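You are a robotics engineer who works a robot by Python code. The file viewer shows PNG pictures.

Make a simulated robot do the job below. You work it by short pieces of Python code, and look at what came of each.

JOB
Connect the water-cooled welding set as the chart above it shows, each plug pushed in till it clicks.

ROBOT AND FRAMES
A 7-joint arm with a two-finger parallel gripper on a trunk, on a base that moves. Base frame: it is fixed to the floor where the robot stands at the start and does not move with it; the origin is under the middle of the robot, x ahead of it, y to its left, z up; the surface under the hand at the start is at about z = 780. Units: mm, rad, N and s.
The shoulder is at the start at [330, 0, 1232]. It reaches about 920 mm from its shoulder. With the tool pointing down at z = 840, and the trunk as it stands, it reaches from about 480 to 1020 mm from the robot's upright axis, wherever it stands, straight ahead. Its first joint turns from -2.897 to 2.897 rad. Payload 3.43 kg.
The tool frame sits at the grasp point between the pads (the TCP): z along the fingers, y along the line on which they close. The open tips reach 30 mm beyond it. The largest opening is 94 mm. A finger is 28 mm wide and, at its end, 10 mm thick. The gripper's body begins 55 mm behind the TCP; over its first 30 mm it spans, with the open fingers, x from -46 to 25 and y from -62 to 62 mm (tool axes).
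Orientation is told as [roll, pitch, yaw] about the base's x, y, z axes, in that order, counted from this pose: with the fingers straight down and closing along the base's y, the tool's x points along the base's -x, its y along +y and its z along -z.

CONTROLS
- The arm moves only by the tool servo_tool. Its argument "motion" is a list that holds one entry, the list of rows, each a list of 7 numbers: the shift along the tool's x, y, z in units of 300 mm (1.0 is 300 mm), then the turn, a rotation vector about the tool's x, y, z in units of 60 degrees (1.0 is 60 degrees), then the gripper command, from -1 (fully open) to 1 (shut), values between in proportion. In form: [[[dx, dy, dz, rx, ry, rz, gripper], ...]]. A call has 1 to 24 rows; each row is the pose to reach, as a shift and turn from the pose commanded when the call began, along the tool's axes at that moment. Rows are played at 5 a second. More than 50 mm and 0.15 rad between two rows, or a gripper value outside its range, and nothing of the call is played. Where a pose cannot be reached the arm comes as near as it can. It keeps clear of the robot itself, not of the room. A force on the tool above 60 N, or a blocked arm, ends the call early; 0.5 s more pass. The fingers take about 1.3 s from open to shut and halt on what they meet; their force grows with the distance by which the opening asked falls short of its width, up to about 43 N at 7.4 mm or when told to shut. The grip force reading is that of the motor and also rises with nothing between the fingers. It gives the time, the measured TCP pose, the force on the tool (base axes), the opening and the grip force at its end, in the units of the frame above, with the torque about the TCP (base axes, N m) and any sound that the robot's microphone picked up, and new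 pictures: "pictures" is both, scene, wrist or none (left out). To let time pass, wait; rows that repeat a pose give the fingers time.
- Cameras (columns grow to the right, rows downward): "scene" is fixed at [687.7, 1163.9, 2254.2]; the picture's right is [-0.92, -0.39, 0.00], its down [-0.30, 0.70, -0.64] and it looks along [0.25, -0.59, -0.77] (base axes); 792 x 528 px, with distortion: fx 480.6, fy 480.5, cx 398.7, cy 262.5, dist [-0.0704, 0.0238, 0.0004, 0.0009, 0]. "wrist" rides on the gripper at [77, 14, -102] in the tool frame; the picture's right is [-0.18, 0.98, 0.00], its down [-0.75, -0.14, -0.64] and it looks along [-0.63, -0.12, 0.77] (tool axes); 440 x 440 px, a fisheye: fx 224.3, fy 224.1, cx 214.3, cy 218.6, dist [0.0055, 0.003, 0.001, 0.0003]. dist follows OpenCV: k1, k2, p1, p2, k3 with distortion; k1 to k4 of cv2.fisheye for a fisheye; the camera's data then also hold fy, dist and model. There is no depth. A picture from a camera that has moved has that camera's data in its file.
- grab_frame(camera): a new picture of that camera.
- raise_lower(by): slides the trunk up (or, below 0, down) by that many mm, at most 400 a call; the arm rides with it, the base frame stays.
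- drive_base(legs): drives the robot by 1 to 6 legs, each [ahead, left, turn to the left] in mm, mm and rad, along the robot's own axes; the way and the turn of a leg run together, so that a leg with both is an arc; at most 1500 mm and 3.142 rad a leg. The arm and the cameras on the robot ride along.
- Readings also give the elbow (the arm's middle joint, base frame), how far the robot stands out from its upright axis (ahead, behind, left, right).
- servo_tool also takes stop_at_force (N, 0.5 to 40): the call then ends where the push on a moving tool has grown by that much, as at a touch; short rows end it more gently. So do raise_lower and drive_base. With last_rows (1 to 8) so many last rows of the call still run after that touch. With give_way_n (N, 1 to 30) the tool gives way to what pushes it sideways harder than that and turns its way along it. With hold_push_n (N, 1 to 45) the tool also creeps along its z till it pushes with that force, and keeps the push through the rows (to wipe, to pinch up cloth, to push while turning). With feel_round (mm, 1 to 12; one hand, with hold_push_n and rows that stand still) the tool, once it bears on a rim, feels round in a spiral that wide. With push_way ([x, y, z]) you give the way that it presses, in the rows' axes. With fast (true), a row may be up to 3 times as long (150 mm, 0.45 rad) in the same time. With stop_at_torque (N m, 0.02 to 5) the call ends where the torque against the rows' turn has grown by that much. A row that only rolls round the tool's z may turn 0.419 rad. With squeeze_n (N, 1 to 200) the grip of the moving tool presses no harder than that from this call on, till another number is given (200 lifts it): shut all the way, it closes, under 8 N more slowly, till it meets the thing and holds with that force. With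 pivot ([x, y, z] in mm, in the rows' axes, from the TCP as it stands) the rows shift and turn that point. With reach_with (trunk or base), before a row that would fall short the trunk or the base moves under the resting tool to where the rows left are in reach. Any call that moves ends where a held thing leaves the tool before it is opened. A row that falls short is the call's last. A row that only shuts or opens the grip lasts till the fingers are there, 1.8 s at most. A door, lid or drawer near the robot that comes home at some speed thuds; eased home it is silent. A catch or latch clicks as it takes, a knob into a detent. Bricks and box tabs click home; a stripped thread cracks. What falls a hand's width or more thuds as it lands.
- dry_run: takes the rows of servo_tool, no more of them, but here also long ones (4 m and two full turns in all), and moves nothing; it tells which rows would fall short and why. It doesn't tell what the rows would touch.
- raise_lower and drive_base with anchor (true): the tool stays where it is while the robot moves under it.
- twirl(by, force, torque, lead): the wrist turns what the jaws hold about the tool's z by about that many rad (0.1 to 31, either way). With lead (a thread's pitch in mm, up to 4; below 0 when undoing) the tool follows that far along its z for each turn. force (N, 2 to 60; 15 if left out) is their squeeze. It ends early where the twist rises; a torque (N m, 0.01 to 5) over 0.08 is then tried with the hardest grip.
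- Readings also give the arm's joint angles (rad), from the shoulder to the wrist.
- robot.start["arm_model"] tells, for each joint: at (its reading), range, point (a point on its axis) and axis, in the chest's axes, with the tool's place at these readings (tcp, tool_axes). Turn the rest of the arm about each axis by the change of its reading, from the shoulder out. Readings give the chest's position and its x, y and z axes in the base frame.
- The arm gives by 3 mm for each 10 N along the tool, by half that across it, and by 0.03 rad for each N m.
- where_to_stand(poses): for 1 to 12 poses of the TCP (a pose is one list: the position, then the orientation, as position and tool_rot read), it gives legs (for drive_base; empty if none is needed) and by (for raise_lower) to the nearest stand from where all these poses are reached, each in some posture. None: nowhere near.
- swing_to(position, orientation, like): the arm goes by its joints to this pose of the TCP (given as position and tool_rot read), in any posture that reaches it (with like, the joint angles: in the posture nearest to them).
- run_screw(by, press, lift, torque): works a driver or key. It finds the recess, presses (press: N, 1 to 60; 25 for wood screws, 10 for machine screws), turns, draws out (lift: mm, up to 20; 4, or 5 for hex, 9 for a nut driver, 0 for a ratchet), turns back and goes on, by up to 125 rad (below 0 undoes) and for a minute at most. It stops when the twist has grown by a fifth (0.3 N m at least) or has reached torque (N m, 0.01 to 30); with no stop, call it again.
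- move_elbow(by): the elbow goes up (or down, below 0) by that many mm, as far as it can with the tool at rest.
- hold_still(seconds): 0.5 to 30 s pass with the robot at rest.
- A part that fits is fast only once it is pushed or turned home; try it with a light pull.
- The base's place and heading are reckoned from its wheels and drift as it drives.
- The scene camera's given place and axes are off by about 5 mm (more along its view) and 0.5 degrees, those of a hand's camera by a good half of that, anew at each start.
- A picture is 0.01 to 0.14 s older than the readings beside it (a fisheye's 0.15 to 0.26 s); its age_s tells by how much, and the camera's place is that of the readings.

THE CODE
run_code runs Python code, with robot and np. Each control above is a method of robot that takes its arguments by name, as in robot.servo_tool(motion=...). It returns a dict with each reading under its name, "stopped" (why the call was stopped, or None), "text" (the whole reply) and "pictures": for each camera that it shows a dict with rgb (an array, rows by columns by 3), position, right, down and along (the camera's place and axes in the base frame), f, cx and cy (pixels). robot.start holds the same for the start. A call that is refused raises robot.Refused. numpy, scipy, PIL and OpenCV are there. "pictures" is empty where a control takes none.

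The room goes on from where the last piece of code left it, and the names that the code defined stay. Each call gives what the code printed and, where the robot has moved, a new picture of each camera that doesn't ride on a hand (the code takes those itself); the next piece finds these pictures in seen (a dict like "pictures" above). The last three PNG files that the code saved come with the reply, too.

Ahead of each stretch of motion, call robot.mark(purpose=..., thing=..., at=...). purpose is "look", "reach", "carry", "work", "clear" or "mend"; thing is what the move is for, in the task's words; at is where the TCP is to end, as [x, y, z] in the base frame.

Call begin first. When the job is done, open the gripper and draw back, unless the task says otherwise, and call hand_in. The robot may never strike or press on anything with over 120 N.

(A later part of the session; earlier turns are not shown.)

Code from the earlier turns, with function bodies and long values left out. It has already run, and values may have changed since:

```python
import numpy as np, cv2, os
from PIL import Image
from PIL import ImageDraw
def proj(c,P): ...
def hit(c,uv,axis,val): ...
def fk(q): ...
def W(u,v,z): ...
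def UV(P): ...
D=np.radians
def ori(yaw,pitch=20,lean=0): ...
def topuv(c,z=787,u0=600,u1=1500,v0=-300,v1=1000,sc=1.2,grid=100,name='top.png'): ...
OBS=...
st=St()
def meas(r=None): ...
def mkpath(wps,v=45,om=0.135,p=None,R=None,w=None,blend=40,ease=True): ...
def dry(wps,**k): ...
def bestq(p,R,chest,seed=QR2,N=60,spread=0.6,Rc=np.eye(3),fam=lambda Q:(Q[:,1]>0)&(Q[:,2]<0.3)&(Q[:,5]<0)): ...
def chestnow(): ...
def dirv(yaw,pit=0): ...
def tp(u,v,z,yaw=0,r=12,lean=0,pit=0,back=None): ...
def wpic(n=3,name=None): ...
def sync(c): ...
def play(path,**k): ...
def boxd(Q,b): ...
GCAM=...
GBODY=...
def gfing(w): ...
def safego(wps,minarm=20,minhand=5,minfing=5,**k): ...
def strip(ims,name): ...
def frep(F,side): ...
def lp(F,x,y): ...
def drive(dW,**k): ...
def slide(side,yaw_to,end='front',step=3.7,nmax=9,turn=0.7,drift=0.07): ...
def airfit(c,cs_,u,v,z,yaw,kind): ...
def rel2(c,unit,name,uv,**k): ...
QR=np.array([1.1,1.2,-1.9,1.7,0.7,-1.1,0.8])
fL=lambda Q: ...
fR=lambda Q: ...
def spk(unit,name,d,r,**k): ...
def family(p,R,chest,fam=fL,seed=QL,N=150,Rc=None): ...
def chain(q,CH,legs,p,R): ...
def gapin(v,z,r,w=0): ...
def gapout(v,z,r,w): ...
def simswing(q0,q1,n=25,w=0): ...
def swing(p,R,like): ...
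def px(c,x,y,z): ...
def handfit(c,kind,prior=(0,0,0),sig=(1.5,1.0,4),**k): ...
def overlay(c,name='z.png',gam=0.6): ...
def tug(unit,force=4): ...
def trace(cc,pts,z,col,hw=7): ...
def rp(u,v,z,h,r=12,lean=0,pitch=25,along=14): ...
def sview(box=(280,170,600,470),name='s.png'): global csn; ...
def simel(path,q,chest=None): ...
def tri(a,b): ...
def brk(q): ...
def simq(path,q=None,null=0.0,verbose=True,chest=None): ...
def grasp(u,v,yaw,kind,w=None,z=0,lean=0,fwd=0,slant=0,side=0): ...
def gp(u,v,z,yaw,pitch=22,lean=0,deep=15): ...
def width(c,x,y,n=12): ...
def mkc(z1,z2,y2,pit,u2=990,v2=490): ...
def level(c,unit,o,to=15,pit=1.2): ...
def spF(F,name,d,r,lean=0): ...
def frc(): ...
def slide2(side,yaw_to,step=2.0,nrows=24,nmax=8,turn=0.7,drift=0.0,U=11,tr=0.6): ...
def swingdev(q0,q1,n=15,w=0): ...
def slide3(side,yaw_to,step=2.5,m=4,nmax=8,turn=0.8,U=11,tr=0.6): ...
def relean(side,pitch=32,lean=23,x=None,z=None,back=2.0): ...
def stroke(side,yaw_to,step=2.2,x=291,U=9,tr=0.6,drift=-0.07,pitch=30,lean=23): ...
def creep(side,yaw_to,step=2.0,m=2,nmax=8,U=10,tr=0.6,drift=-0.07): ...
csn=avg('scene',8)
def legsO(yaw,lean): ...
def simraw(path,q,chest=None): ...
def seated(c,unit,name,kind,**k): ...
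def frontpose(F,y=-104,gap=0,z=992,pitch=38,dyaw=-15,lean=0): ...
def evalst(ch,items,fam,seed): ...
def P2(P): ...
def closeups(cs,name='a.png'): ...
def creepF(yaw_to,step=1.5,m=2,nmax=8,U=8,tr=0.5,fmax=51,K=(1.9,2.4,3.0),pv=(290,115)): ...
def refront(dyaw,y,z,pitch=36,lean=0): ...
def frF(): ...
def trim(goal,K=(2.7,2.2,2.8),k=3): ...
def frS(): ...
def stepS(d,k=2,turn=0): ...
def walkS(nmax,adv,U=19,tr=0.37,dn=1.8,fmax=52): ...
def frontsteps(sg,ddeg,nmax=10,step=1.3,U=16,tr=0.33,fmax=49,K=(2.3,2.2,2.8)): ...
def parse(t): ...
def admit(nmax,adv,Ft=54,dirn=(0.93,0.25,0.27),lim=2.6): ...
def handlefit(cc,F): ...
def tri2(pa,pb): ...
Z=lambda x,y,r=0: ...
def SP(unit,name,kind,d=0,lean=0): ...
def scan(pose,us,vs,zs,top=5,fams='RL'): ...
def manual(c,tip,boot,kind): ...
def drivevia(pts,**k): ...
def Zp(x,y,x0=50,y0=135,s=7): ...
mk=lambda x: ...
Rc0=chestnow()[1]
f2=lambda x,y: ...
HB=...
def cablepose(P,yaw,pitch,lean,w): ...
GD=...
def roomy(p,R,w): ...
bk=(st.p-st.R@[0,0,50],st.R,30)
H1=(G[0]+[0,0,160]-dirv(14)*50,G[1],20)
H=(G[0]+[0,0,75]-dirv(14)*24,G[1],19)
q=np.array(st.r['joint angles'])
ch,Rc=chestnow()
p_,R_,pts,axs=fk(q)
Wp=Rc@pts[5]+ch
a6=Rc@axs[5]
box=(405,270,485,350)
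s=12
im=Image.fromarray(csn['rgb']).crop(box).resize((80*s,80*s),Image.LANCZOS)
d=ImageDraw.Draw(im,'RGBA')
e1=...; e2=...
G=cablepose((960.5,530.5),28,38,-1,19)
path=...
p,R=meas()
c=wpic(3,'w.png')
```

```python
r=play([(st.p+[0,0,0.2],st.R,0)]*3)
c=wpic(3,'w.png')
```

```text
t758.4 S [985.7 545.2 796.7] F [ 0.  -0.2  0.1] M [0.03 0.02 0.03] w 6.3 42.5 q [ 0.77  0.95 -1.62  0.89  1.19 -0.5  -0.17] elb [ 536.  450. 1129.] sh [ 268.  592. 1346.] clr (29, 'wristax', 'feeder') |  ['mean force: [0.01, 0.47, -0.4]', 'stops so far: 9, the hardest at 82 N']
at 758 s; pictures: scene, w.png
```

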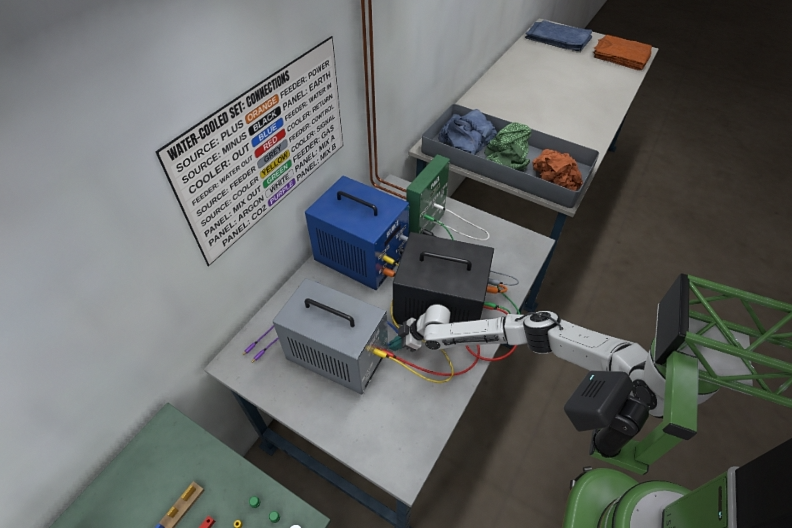

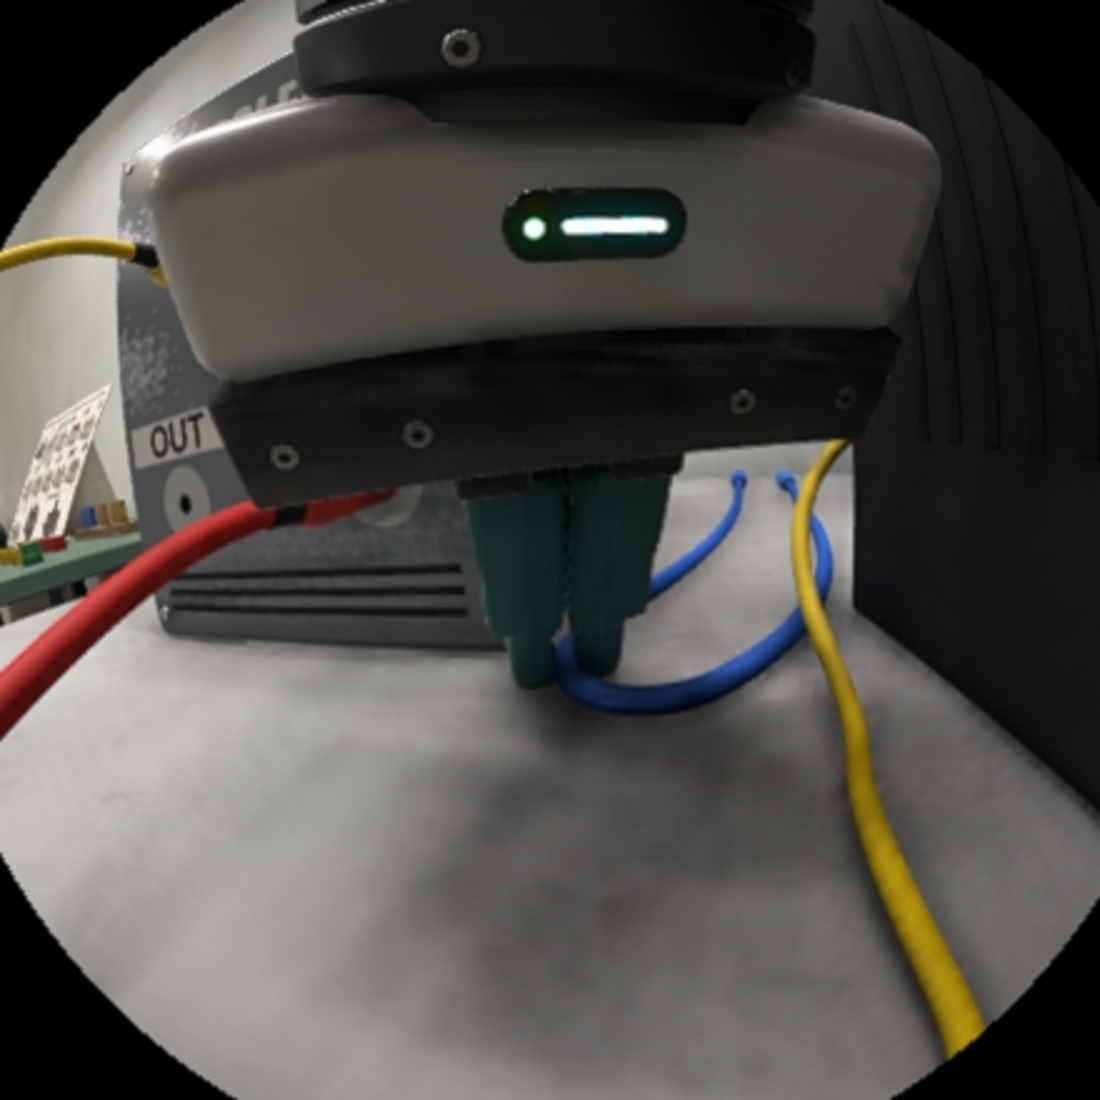

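```python
st.held=6.3
R_=st.R
def BP(u,v,z,yaw,pitch,lean=0): return (W(u,v,z),ori(yaw,pitch,lean),0)
out=[(st.p+[0,0,45]-dirv(14)*22,R_,0),BP(880,508,980,22,38),BP(810,520,1130,20,45),BP(790,530,1250,25,58)]
q1=simq(mkpath(out,v=35,blend=25))
hi=[BP(800,560,1350,30,68),BP(850,720,1360,45,70),BP(900,850,1340,55,68)]
q2=simq(mkpath(out+hi,v=35,blend=25))
dn=[BP(890,840,1240,55,58),BP(820,770,1060,55,42),BP(740,660,880,55,30)]
q3=simq(mkpath(out+hi+dn,v=35,blend=25))
dry(out+hi,v=35,blend=25);
```

```text
15 rows; end q [ 1.47  1.16 -1.38  2.36  0.89 -1.1   0.55] elb [ 390.  270. 1203.] arm (28, 'feeder', 'wristax', 0) hand (21, 'feeder', 'body', 0) fing (9, 'cooler', 0) margin (0.21, 'j4', 14) err 0.0
27 rows; end q [ 0.69  1.39 -1.27  1.83  1.08 -0.77  0.39] elb [ 602.  437. 1289.] arm (28, 'feeder', 'wristax', 0) hand (21, 'feeder', 'body', 0) fing (9, 'cooler', 0) margin (0.21, 'j4', 14) err 0.0
42 rows; end q [ 1.22  1.03 -2.05  1.93  0.8  -0.86  0.15] elb [ 447.  340. 1139.] arm (28, 'feeder', 'wristax', 0) hand (21, 'feeder', 'body', 0) fing (9, 'cooler', 0) margin (0.21, 'j4', 13) err 0.0
every row is in reach
at 758 s; pictures: scene
```

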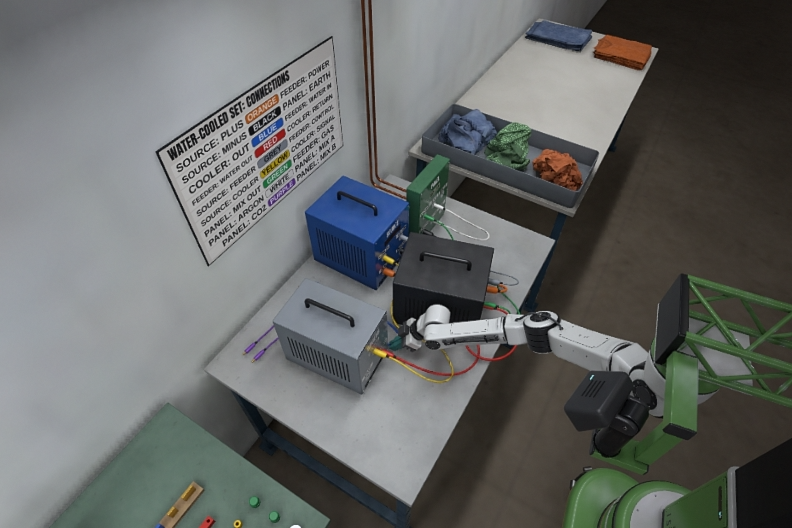

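```python
out=[(st.p+[0,0,45]-dirv(14)*22,R_,0),BP(875,510,970,22,38),BP(825,520,1100,22,44),BP(825,530,1200,25,52)]
robot.mark(purpose='carry',thing='blue lead out to the free part of the bench',at=[float(x) for x in W(740,660,830)])
r=safego(out,v=28,blend=25,minhand=8,minfing=3)
c=wpic(3,'w.png'); sview((330,240,560,470),'s.png')
```

```text
16 rows; end q [ 1.4   1.16 -1.44  2.21  0.89 -1.1   0.5 ] elb [ 415.  282. 1201.] arm (28, 'feeder', 'wristax', 0) hand (20, 'pRETURN', 'body', 0) fing (7, 'cooler', 0) margin (0.35, 'j4', 15) err 0.0
t762.2 S [ 860.2  550.8 1195.1] F [-0.2 -0.2 -1.2] M [-0.01  0.06  0.  ] w 5.8 42.9 q [ 1.38  1.13 -1.42  2.22  0.88 -1.12  0.48] elb [ 419.  286. 1194.] sh [ 268.  592. 1345.] clr (249, 'elb', 'feeder') |  ['stops so far: 9, the hardest at 82 N']
at 762 s; pictures: scene, w.png, s.png
```

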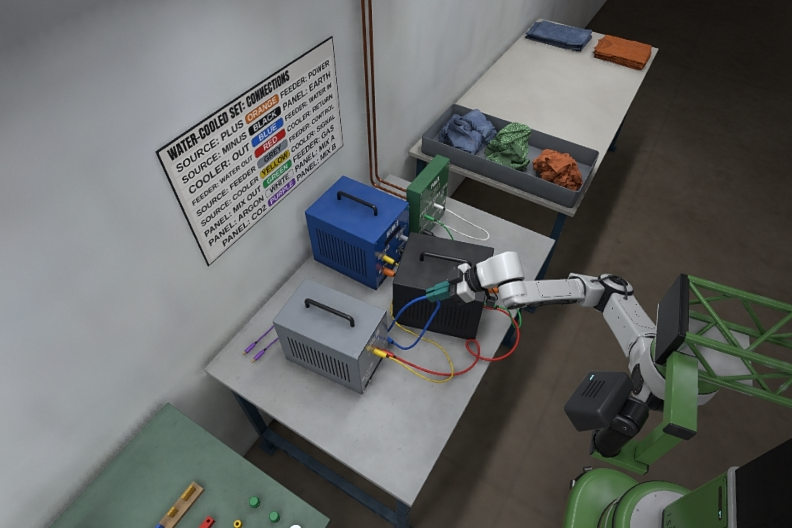

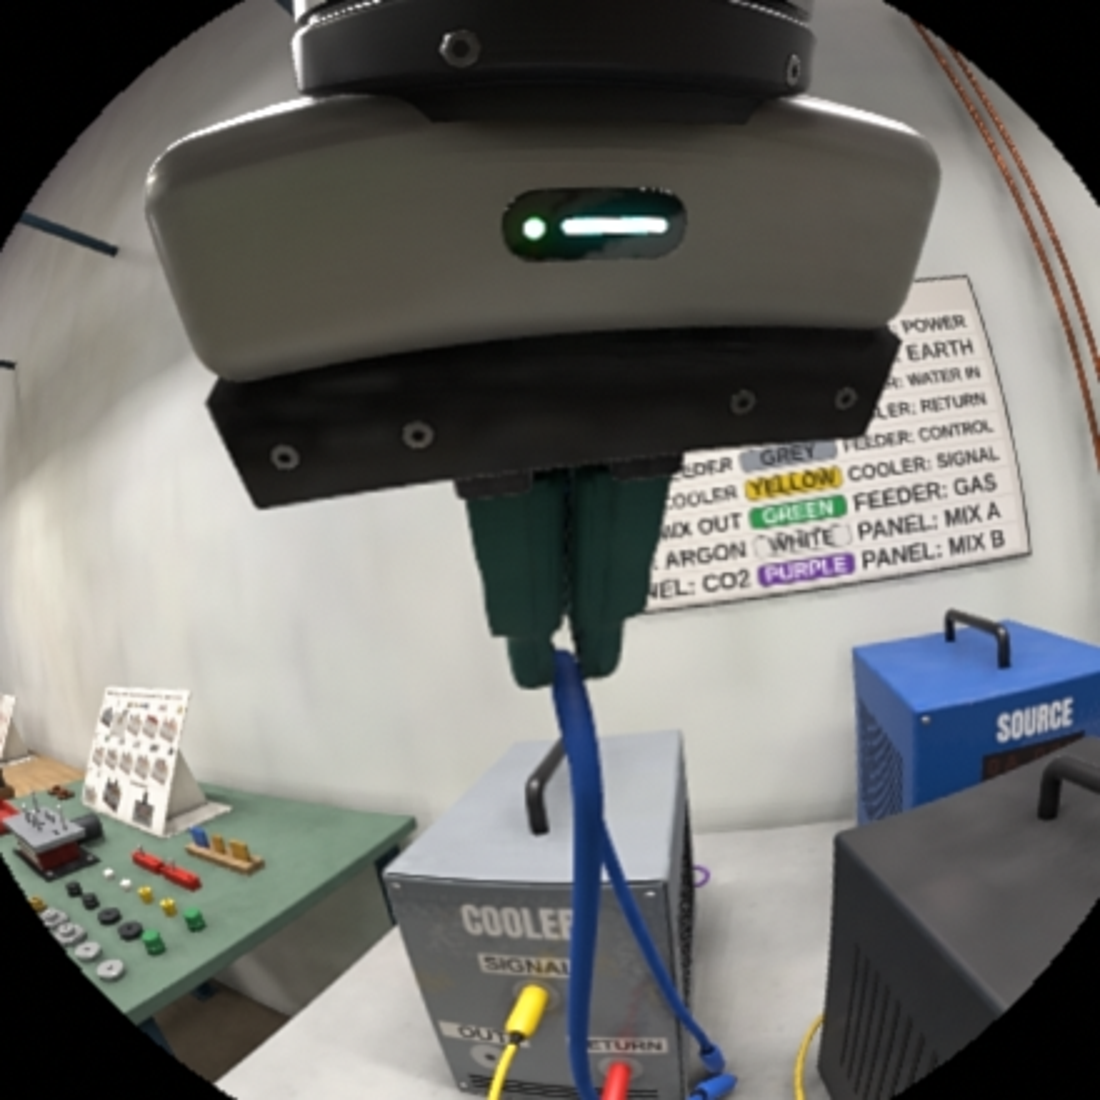

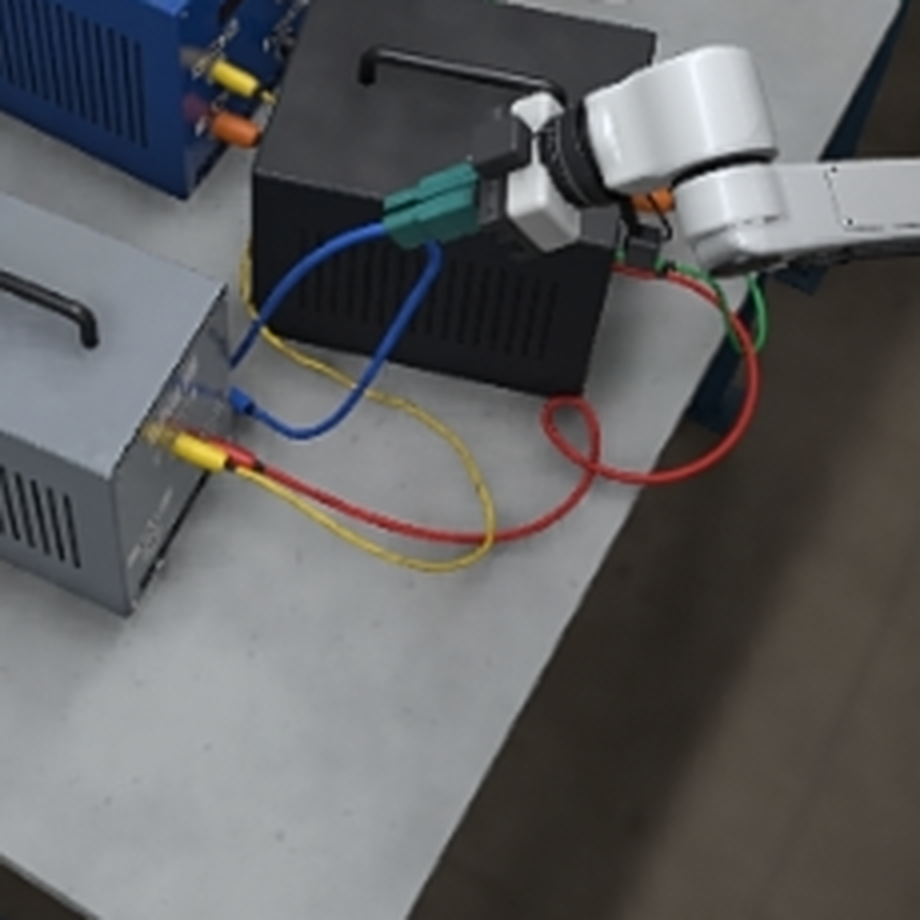

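```python
hi=[BP(825,535,1300,26,62),BP(800,545,1395,30,72)]
simq(mkpath(hi+[BP(820,720,1395,45,72),BP(900,850,1350,55,70)],v=25))
r=safego(hi,v=20,blend=25)
c=wpic(1,'w.png'); sview((330,220,560,470),'s.png')
```

```text
23 rows; end q [ 0.68  1.37 -1.24  1.83  1.06 -0.77  0.39] elb [ 602.  439. 1283.] arm (243, 'feeder', 'upper', 19) hand (209, 'feeder', 'body', 0) fing (206, 'feeder', 0) margin (0.25, 'j4', 7) err 0.0
11 rows; end q [ 1.37  1.26 -1.09  2.32  1.06 -1.01  0.53] elb [ 425.  268. 1250.] arm (253, 'feeder', 'elb', 0) hand (207, 'feeder', 'body', 0) fing (204, 'feeder', 0) margin (0.25, 'j4', 9) err 0.0
t765.0 S [ 832.   567.1 1402.9] F [ 1.   0.2 -0.9] M [-0.02  0.06  0.  ] w 5.8 42.7 q [ 1.36  1.26 -1.09  2.33  1.04 -1.02  0.55] elb [ 424.  270. 1251.] sh [ 268.  592. 1345.] clr (318, 'elb', 'feeder') |  ['stops so far: 9, the hardest at 82 N']
at 767 s; pictures: scene, w.png, s.png
```

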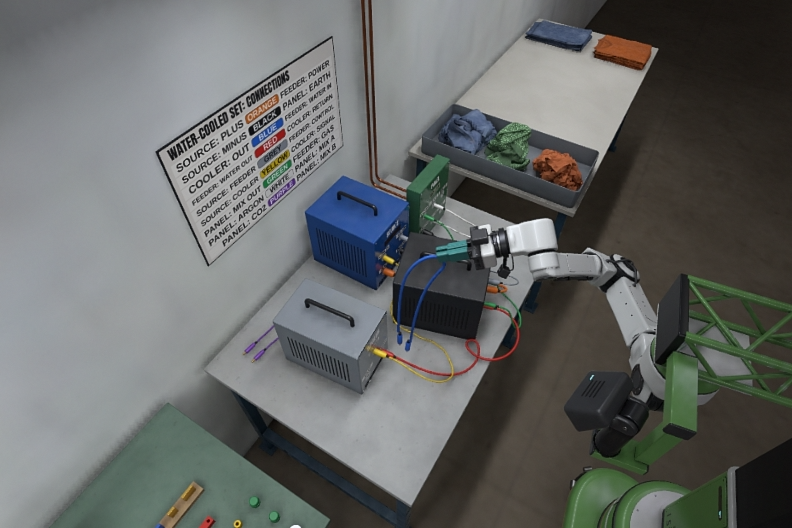

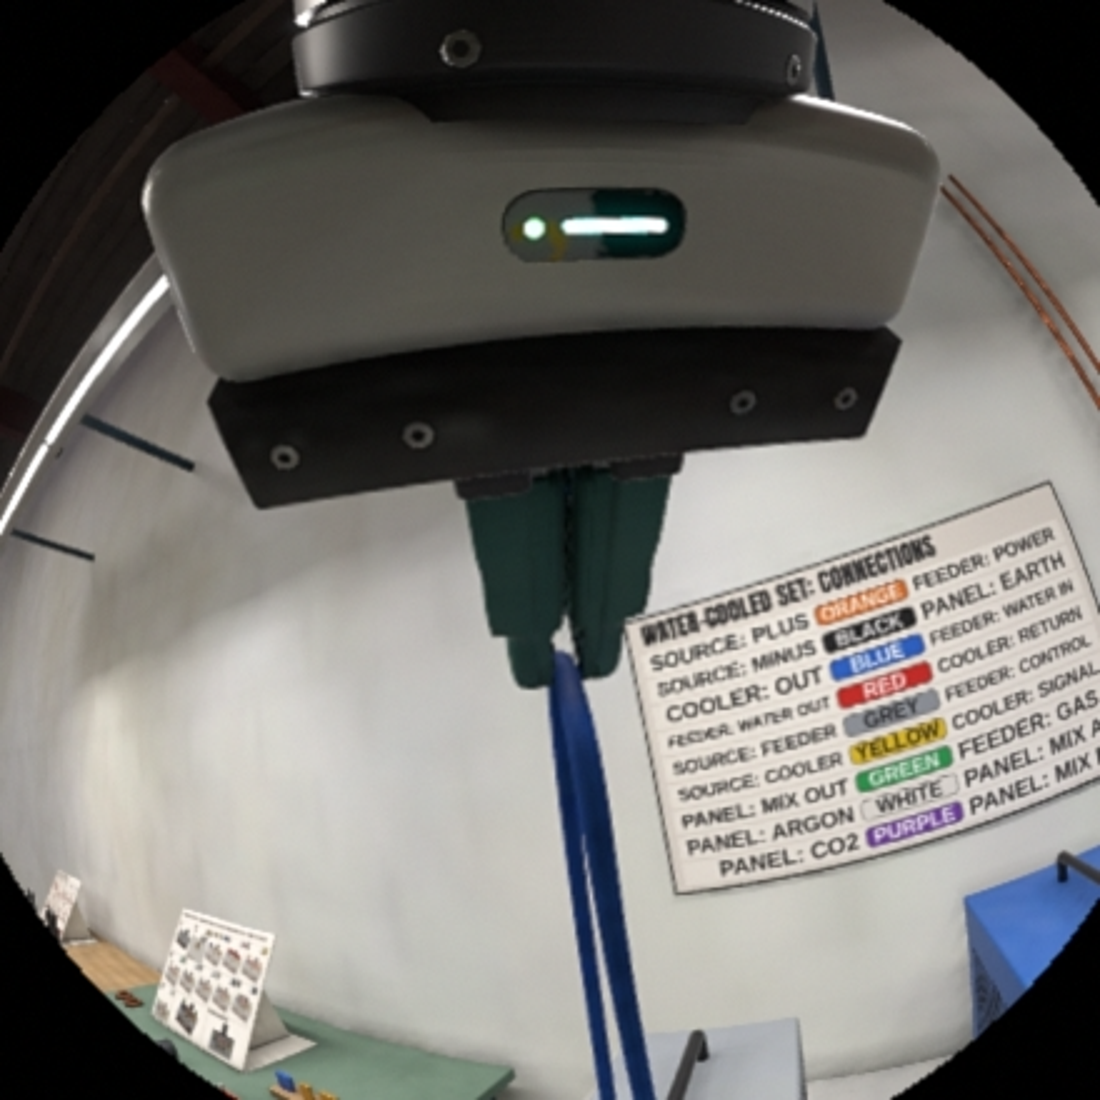

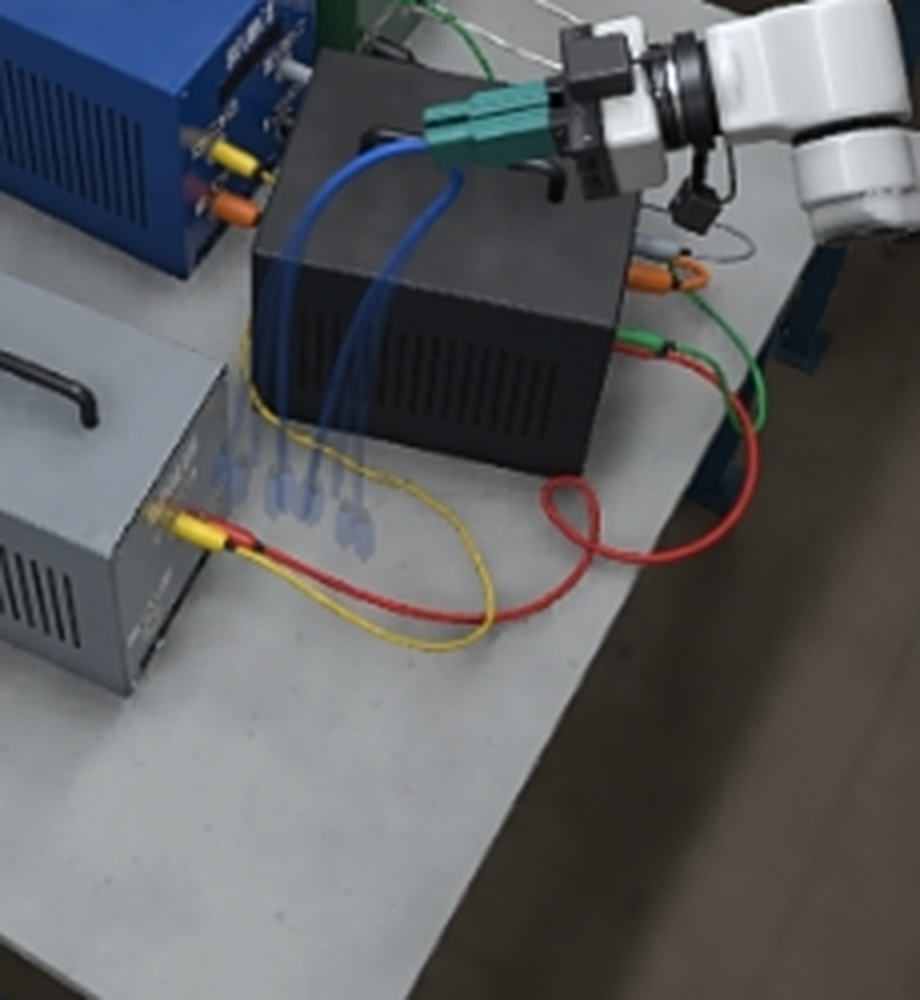

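```python
p,R=meas(); cor=UV(p+R@[12,0,27]); print(cor)
for nm,uv in (('front',(399.3,347.5)),('rear',(407.5,351.5))):
    for z in (880,900,920,940,960): print(nm,z,UV(hit(csn,np.array(uv,float),2,z)).round())
mid=[BP(810,700,1400,10,72),BP(880,820,1380,-15,68),BP(915,850,1300,-22,60)]
dn=[BP(900,822,1240,-22,55),BP(850,720,1100,-22,45),BP(790,600,950,-22,32),BP(745,510,850,-22,25)]
simq(mkpath(mid,v=25)); q=simq(mkpath(mid+dn,v=25))
```

```text
[ 817.42545383  558.55011366 1376.59664428]
front 880 [924. 574. 880.]
front 900 [918. 584. 900.]
front 920 [912. 594. 920.]
front 940 [906. 604. 940.]
front 960 [900. 613. 960.]
rear 880 [894. 573. 880.]
rear 900 [888. 583. 900.]
rear 920 [883. 593. 920.]
rear 940 [877. 602. 940.]
rear 960 [872. 612. 960.]
17 rows; end q [ 0.24  1.57 -1.57  1.53  0.54 -1.8   1.7 ] elb [ 641.  599. 1346.] arm (258, 'feeder', 'upper', 6) hand (309, 'cooler', 'body', 16) fing (277, 'cooler', 16) margin (0.14, 'j6', 11) err 0.0
41 rows; end q [ 1.29  1.05 -2.18  1.85  0.39 -1.19  1.57] elb [ 428.  323. 1143.] arm (151, 'feeder', 'wristax', 40) hand (80, 'feeder', 'body', 40) fing (91, 'pSIGNAL', 32) margin (0.13, 'j6', 11) err 0.0
at 767 s; pictures: none, as the robot has not moved
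```

```python
mid=[BP(770,640,1405,18,68),BP(795,780,1390,5,62),BP(828,850,1325,-3,56)]
dn=[BP(828,850,1285,-3,54),BP(800,735,1130,-8,44),BP(765,610,960,-12,32),BP(730,500,830,-15,25)]
simq(mkpath(mid+dn,v=25))
r=safego(mid,v=18,om=0.08,blend=40)
ims=[]
for i in range(3):
    g=robot.grab_frame(camera='scene')['pictures']['scene']['rgb']; ims.append(Image.fromarray(g).crop((330,290,480,490)).resize((600,800),Image.LANCZOS))
strip(ims,'a.png')
```

```text
40 rows; end q [ 1.36  1.05 -2.25  1.84  0.35 -1.08  1.46] elb [ 408.  315. 1140.] arm (140, 'feeder', 'wristax', 39) hand (72, 'feeder', 'body', 39) fing (110, 'feeder', 39) margin (0.11, 'j4', 3) err 0.0
21 rows; end q [ 0.42  1.56 -1.45  1.99  0.63 -1.81  1.59] elb [ 636.  531. 1347.] arm (292, 'feeder', 'upper', 7) hand (345, 'feeder', 'cam', 0) fing (321, 'cooler', 20) margin (0.11, 'j4', 5) err 0.0
t774.7 S [ 864.8  849.4 1322.1] F [ 0.3 -0.2  0.1] M [-0.05  0.08  0.  ] w 5.8 42.8 q [ 0.41  1.54 -1.44  1.99  0.6  -1.83  1.57] elb [ 636.  539. 1338.] sh [ 268.  591. 1348.] clr (319, 'upper', 'feeder') |  ['stops so far: 9, the hardest at 82 N']
at 775 s; pictures: scene, a.png
```

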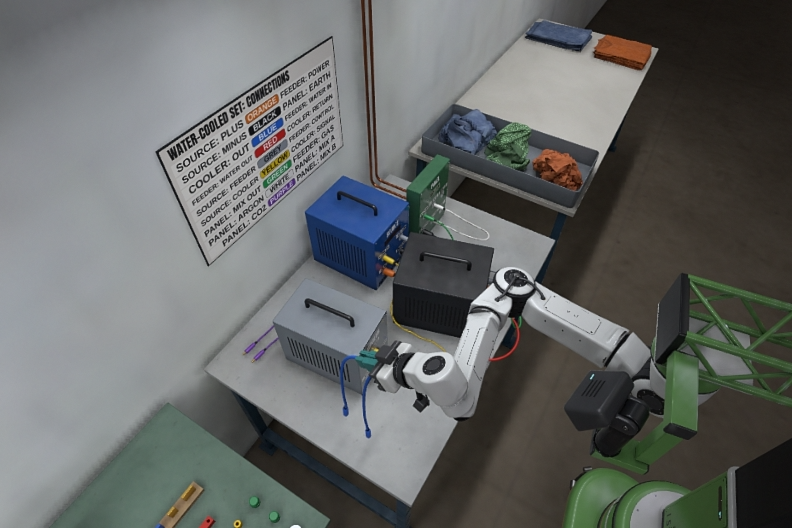

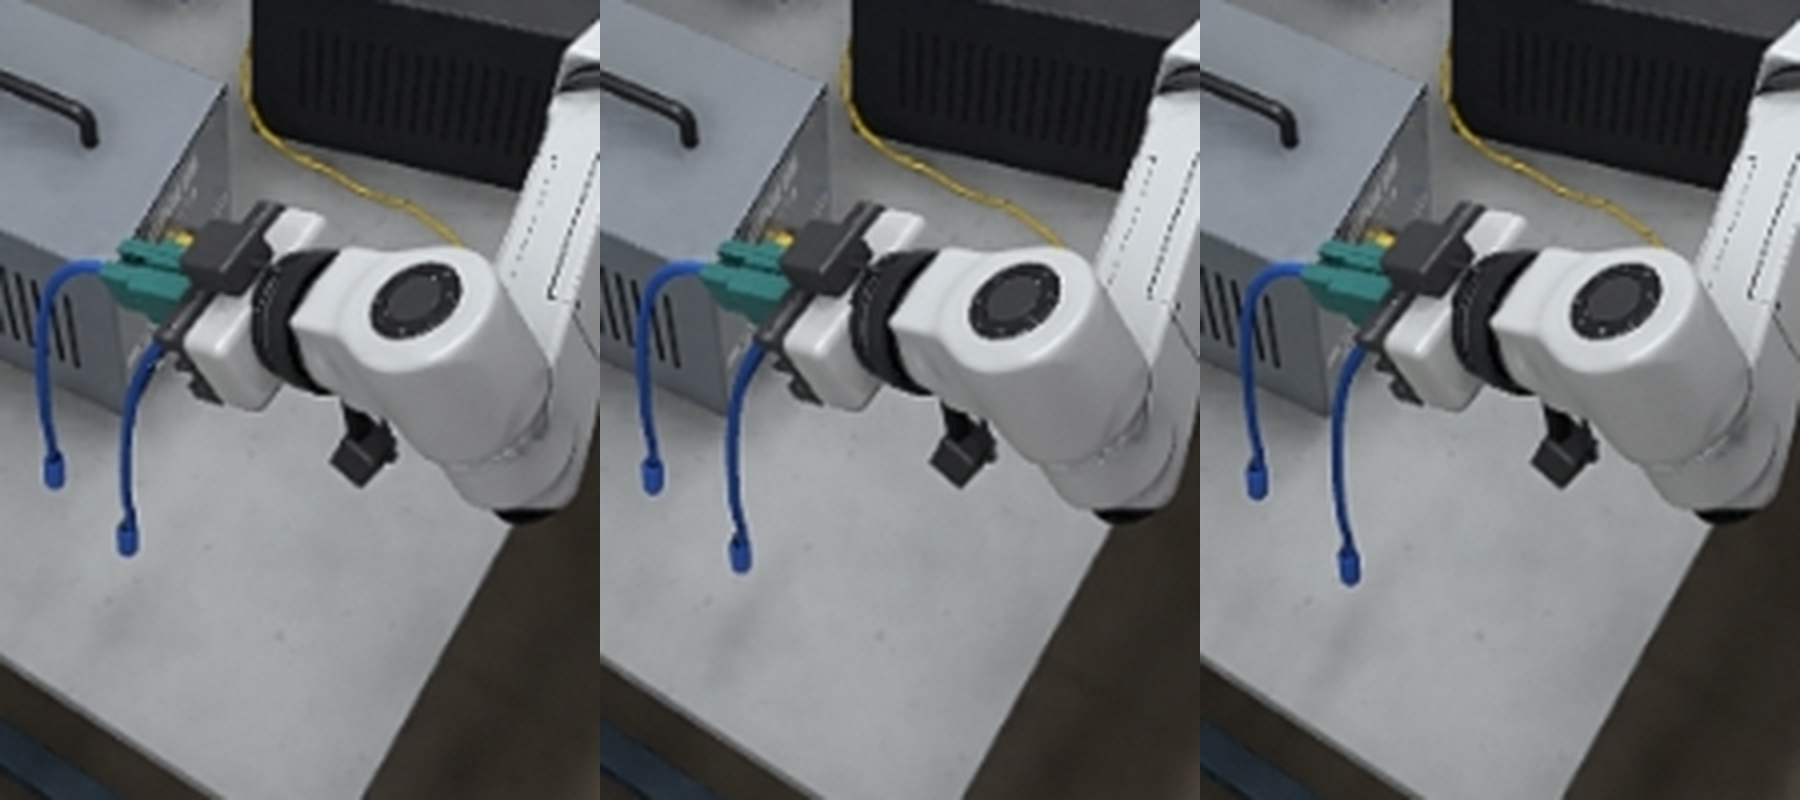

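```python
def blues(g,box=(325,395,400,470)):
    a=g[box[1]:box[3],box[0]:box[2]].astype(float); m=(a[...,2]-a[...,0]>55)
    n,lab=cv2.connectedComponents(m.astype(np.uint8)); o=[]
    for k in range(1,n):
        ys,xs=np.nonzero(lab==k)
        if len(ys)>15: j=ys>=ys.max()-2; o.append((xs[j].mean()+box[0],ys.max()+box[1]))
    return sorted(o)
T_=[]
for i in range(9):
    g=robot.grab_frame(camera='scene')['pictures']['scene']['rgb']; b=blues(g); T_.append(b); print(np.round(b,1).tolist())
T_=np.array([t for t in T_ if len(t)==2]).mean(0); p,R=meas(); print(UV(p+R@[12,0,27]).round())
for k in (0,1):
    for z in (800,830,860): print(k,z,UV(hit(csn,T_[k],2,z)).round())
```

```text
[[344.8, 413.0], [364.0, 411.0], [367.3, 433.0]]
[[345.5, 413.0], [364.0, 409.0], [368.4, 433.0]]
[[345.6, 413.0], [363.0, 413.0], [367.6, 434.0]]
[[345.5, 413.0], [361.0, 415.0], [364.2, 433.0]]
[[345.0, 413.0], [360.0, 413.0], [362.0, 432.0]]
[[344.4, 413.0], [360.0, 409.0], [360.5, 431.0]]
[[343.6, 413.0], [361.0, 411.0], [361.5, 431.0]]
[[344.0, 413.0], [363.5, 432.0]]
[[344.5, 413.0], [364.0, 412.0], [366.8, 433.0]]
[ 841.  850. 1301.]
0 800 [974. 827. 800.]
0 830 [965. 836. 830.]
0 860 [955. 844. 860.]
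1 800 [888. 845. 800.]
1 830 [880. 854. 830.]
1 860 [872. 862. 860.]
at 780 s; pictures: none, as the robot has not moved
```

```python
dn=[BP(800,876,1318,-3,55),BP(792,868,1285,-4,53),BP(783,805,1205,-7,48),BP(770,640,1020,-10,38),BP(755,500,860,-10,27),BP(752,485,838,-10,25)]
r=safego(dn,v=20,om=0.08,blend=20)
c=wpic(2,'w.png'); sview((330,260,560,480),'s.png')
```

```text
35 rows; end q [ 1.23  1.24 -2.34  1.79  0.43 -0.88  1.56] elb [ 454.  303. 1202.] arm (111, 'feeder', 'wristax', 34) hand (50, 'feeder', 'body', 34) fing (91, 'feeder', 34) margin (0.13, 'j6', 1) err 0.0
t787.3 S [ 809.6  691.6 1064.8] F [ 1.   0.2 -0.8] M [-0.02 -0.   -0.01] w 5.8 43.1 q [ 0.85  1.38 -1.96  2.23  0.47 -1.57  1.84] elb [ 570.  390. 1264.] sh [ 268.  592. 1349.] clr (226, 'elb', 'feeder') |  ['stops so far: 9, the hardest at 82 N']
t791.3 S [782.6 479.9 815.8] F [-0.1  0.2  0.4] M [0.05 0.03 0.06] w 5.8 43.2 q [ 1.26  1.21 -2.31  1.81  0.43 -0.92  1.5 ] elb [ 446.  304. 1190.] sh [ 268.  592. 1344.] clr (113, 'wristax', 'feeder') |  ['stops so far: 9, the hardest at 82 N']
at 791 s; pictures: scene, w.png, s.png
```

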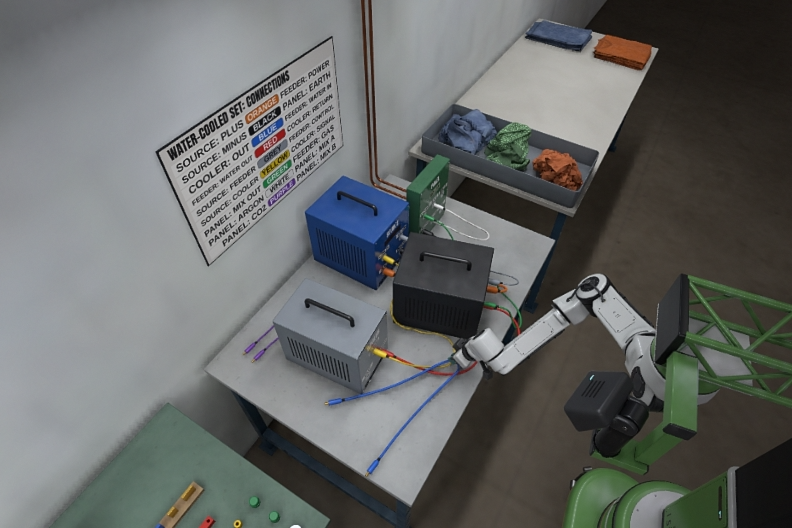

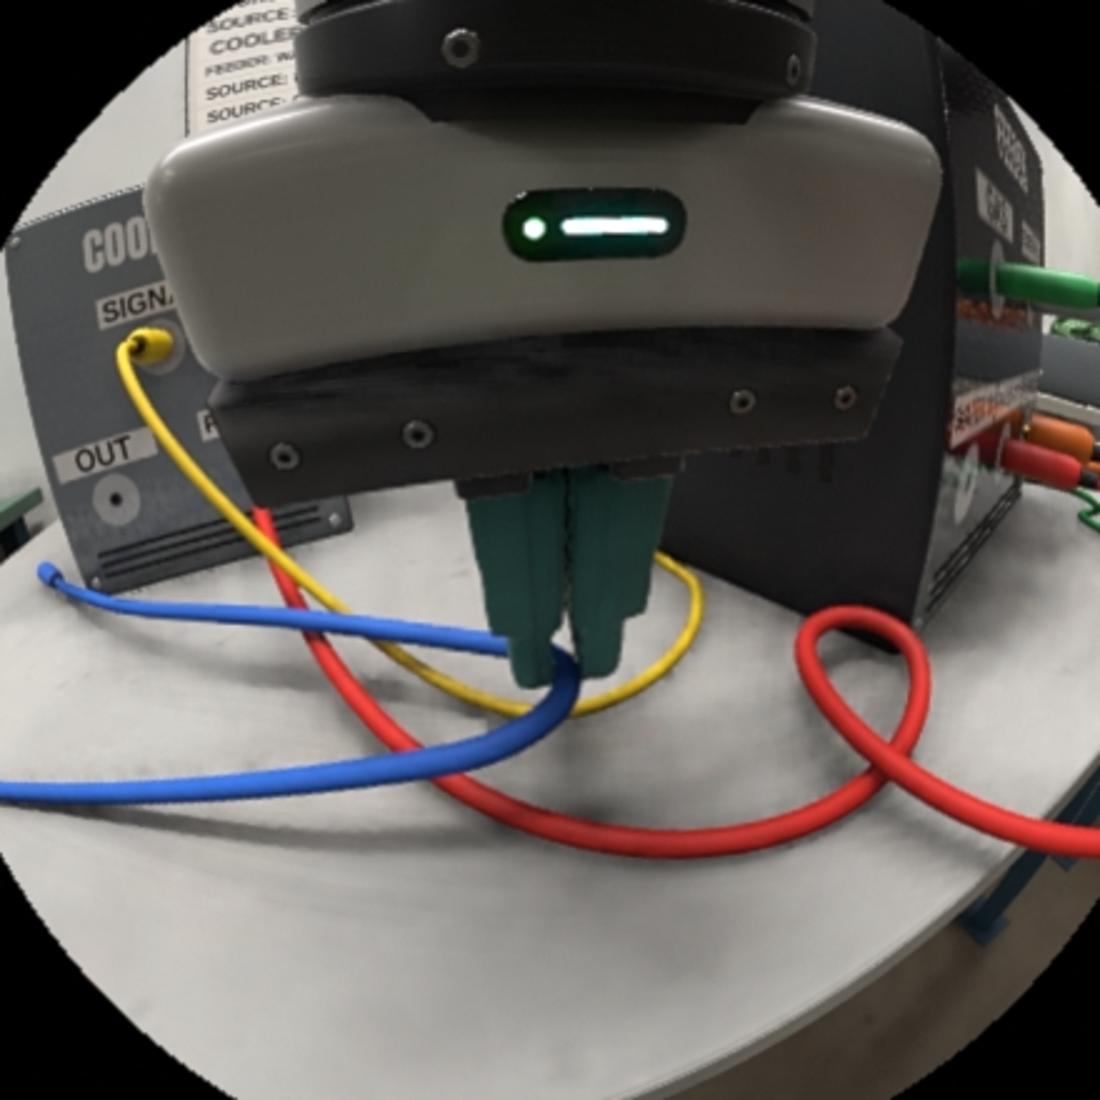

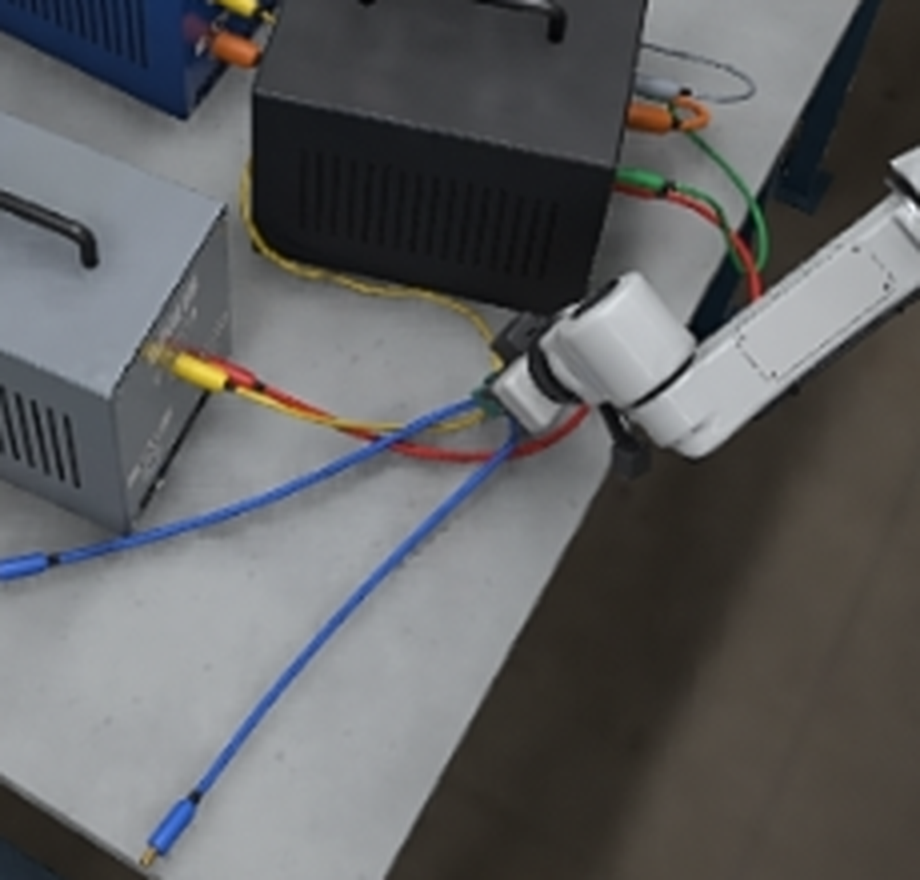

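```python
topuv(csn,z=788,u0=600,u1=1150,v0=250,v1=1000,sc=2,grid=50,name='top.png')
```

```text
at 791 s; pictures: top.png
```

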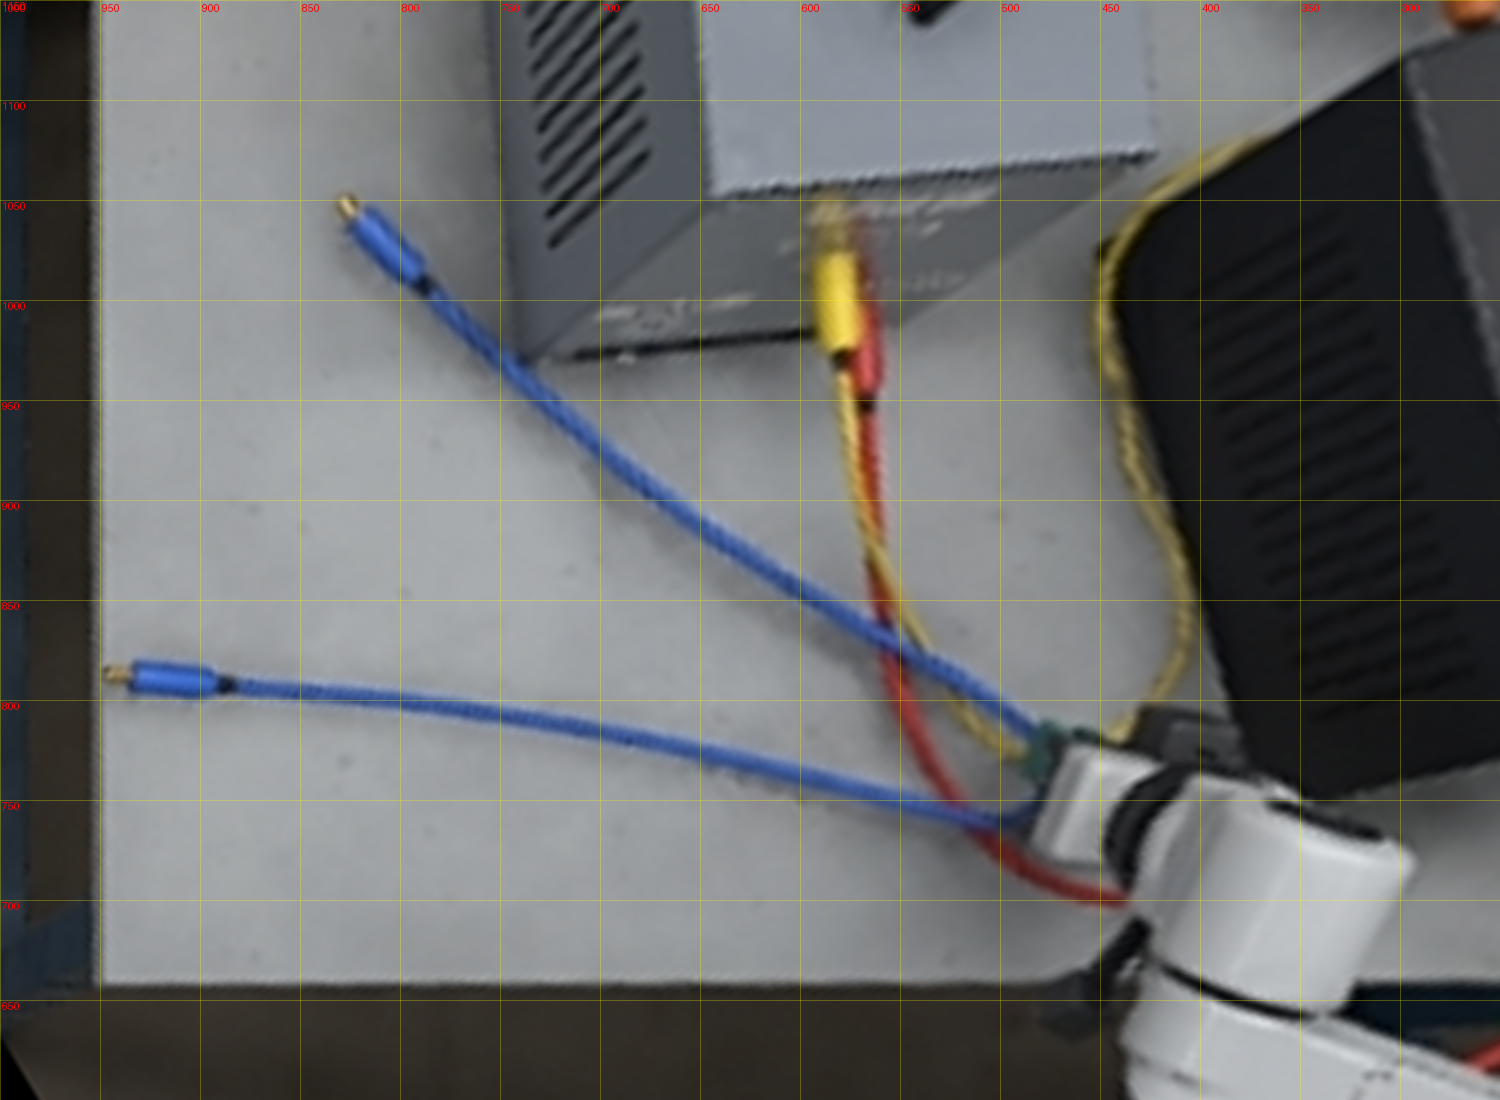

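```python
def wristpts(p,R):
    Wp=p-R[:,2]*np.linalg.norm(Wp0-p0w); return Wp
q=np.array(st.r['joint angles']); ch,Rc=chestnow(); p_,R_,pts,axs=fk(q); print(np.linalg.norm(pts[5]-p_),R_.T@(pts[5]-p_))
OBS['cooler']['b']=[1,305,-95,97,1011]
def roomA(S,hd,yaw,lean,w=42):
    cen=np.array(S)-22*np.array([np.cos(D(hd)),np.sin(D(hd))]); S2=cen+22*np.array([np.cos(D(yaw)),np.sin(D(yaw))])
    p,R=tp(S2[0],S2[1],788,yaw,8,lean)
    Q=UV(p+np.r_[GBODY,GCAM,HB,GD,gfing(w)]@R.T); a=round(float(boxd(Q,OBS['cooler']).min()))
    Wq=UV(p+R@(R_.T@(pts[5]-p_))); b=round(float(boxd(Wq[None],OBS['cooler'])[0]-52))
    return a,b
for S,hd in (((1038,820),45),((1060,842),45),((1047,872),58)):
    print(S)
    for yaw in (10,20,30,40,50): print('  ',yaw,[roomA(S,hd,yaw,l) for l in(0,-6,-12)])
for z in (1345,1250,1180):
    print(z,[ (np.round(x[1:],2).tolist()) for x in [bestq(*tp(1042,812,788,20,8,-10),W(268,592,z),seed=QR,fam=fR,Rc=Rc0,N=40,spread=0.7)]])
```

```text
205.00003262829452 [   0.05050832    0.04215455 -205.00006   ]
(1038, 820)
   10 [(-8, 3), (1, 25), (9, 47)]
   20 [(-18, -11), (-7, 11), (1, 33)]
   30 [(-26, -26), (-15, -4), (-5, 19)]
   40 [(-31, -41), (-21, -19), (-11, 4)]
   50 [(-33, -52), (-25, -34), (-16, -12)]
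(1060, 842)
   10 [(12, 20), (20, 43), (28, 65)]
   20 [(2, 6), (13, 28), (21, 49)]
   30 [(-6, -8), (5, 12), (15, 33)]
   40 [(-11, -21), (-2, -3), (9, 16)]
   50 [(-19, -33), (-5, -17), (4, 0)]
(1047, 872)
   10 [(39, 48), (48, 70), (56, 93)]
   20 [(29, 33), (41, 55), (48, 77)]
   30 [(21, 19), (32, 40), (43, 61)]
   40 [(16, 6), (26, 25), (36, 44)]
   50 [(9, -5), (22, 11), (31, 27)]
1345 [[-1, 0, 0]]
1250 [[-1, 0, 0]]
1180 [[-1, 0, 0]]
at 791 s; pictures: none, as the robot has not moved
```

```python
def rays(way,P0,L,n=25):
    P=np.array(P0,float); tr=[P.copy()]
    for a,b in zip(way[:-1],way[1:]):
        for t in np.linspace(0,1,n)[1:]:
            h=np.array(a)+(np.array(b)-a)*t; rho=np.sqrt(max(L*L-(h[2]-785)**2,60**2)); d=P-h[:2]; P=h[:2]+d/np.linalg.norm(d)*rho; tr.append(P.copy())
    return np.array(tr)
# check on the landing just made
w0=[(812,876,1297),(805,868,1262),(797,805,1180),(782,640,992),(765,500,830),(760,483,805)]
print(rays([(800,830,1221)]+w0[2:],(915,825),455)[-1].round(), rays([(808,872,1280)]+w0[1:],(858,872),497)[-1].round())
S0=(760,483,805)
for way in ([S0,(745,520,1000),(735,640,1170),(740,500,1170),(755,470,1000),(755,465,805)],
            [S0,(740,530,1020),(730,700,1200),(740,540,1200),(755,470,1050),(755,465,805)],
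            [S0,(740,530,1020),(730,680,1190),(750,560,1190),(765,470,1080),(760,460,805)],
            [S0,(750,530,1020),(750,720,1210),(760,600,1205),(765,480,1100),(760,460,805)]):
    for LB in (470,495):
        a=rays(way,(1052,830),455); b=rays(way,(813,948+(LB-468)),LB)
        print('A',a[-1].round(),'min v',a[:,1].min().round(),'| B',(b[-1]).round(),'v range',b[12:,1].min().round(),b[12:,1].max().round())
```

```text
[1075.  811.] [1079.  864.]
A [993. 852.] min v 693.0 | B [795. 933.] v range 767.0 952.0
A [993. 852.] min v 693.0 | B [798. 958.] v range 808.0 978.0
A [946. 877.] min v 693.0 | B [783. 934.] v range 759.0 954.0
A [946. 877.] min v 693.0 | B [791. 958.] v range 807.0 981.0
A [972. 862.] min v 717.0 | B [788. 929.] v range 797.0 954.0
A [972. 862.] min v 717.0 | B [794. 953.] v range 842.0 981.0
A [954. 871.] min v 731.0 | B [793. 928.] v range 810.0 955.0
A [954. 871.] min v 731.0 | B [799. 953.] v range 860.0 989.0
at 791 s; pictures: none, as the robot has not moved
```

```python
up=[BP(745,480,1040,-5,25),BP(730,560,1170,0,25),BP(725,690,1225,5,25)]
robot.mark(purpose='mend',thing='blue lead: bring its plugs clear of the cooler and the bench edge',at=[float(x) for x in W(750,465,838)])
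simq(mkpath(up+[BP(735,540,1225,5,25),BP(750,470,1075,5,25),BP(750,465,838,0,25)],v=25))
r=safego(up,v=28,blend=40)
sview((300,260,560,490),'s.png'); topuv(csn,z=788,u0=600,u1=1150,v0=250,v1=1000,sc=2,grid=50,name='top.png')
```

```text
44 rows; end q [ 1.43  1.07 -2.18  1.79  0.49 -0.92  1.03] elb [ 391.  301. 1147.] arm (83, 'feeder', 'wristax', 43) hand (31, 'feeder', 'body', 41) fing (73, 'feeder', 42) margin (0.13, 'j4', 16) err 0.0
19 rows; end q [ 0.98  1.77 -1.54  2.4   1.29 -1.42  1.54] elb [ 543.  352. 1418.] arm (112, 'feeder', 'wristax', 0) hand (48, 'feeder', 'body', 3) fing (90, 'feeder', 1) margin (0.13, 'j4', 14) err 0.0
t795.7 S [ 753.7  694.6 1200.6] F [-0.3  0.3 -0.2] M [-0.01  0.05 -0.01] w 5.8 43.0 q [ 0.97  1.89 -1.62  2.41  1.3  -1.3   1.6 ] elb [ 537.  360. 1462.] sh [ 268.  593. 1347.] clr (404, 'elb', 'feeder') |  ['stops so far: 9, the hardest at 82 N']
at 796 s; pictures: scene, s.png, top.png
```

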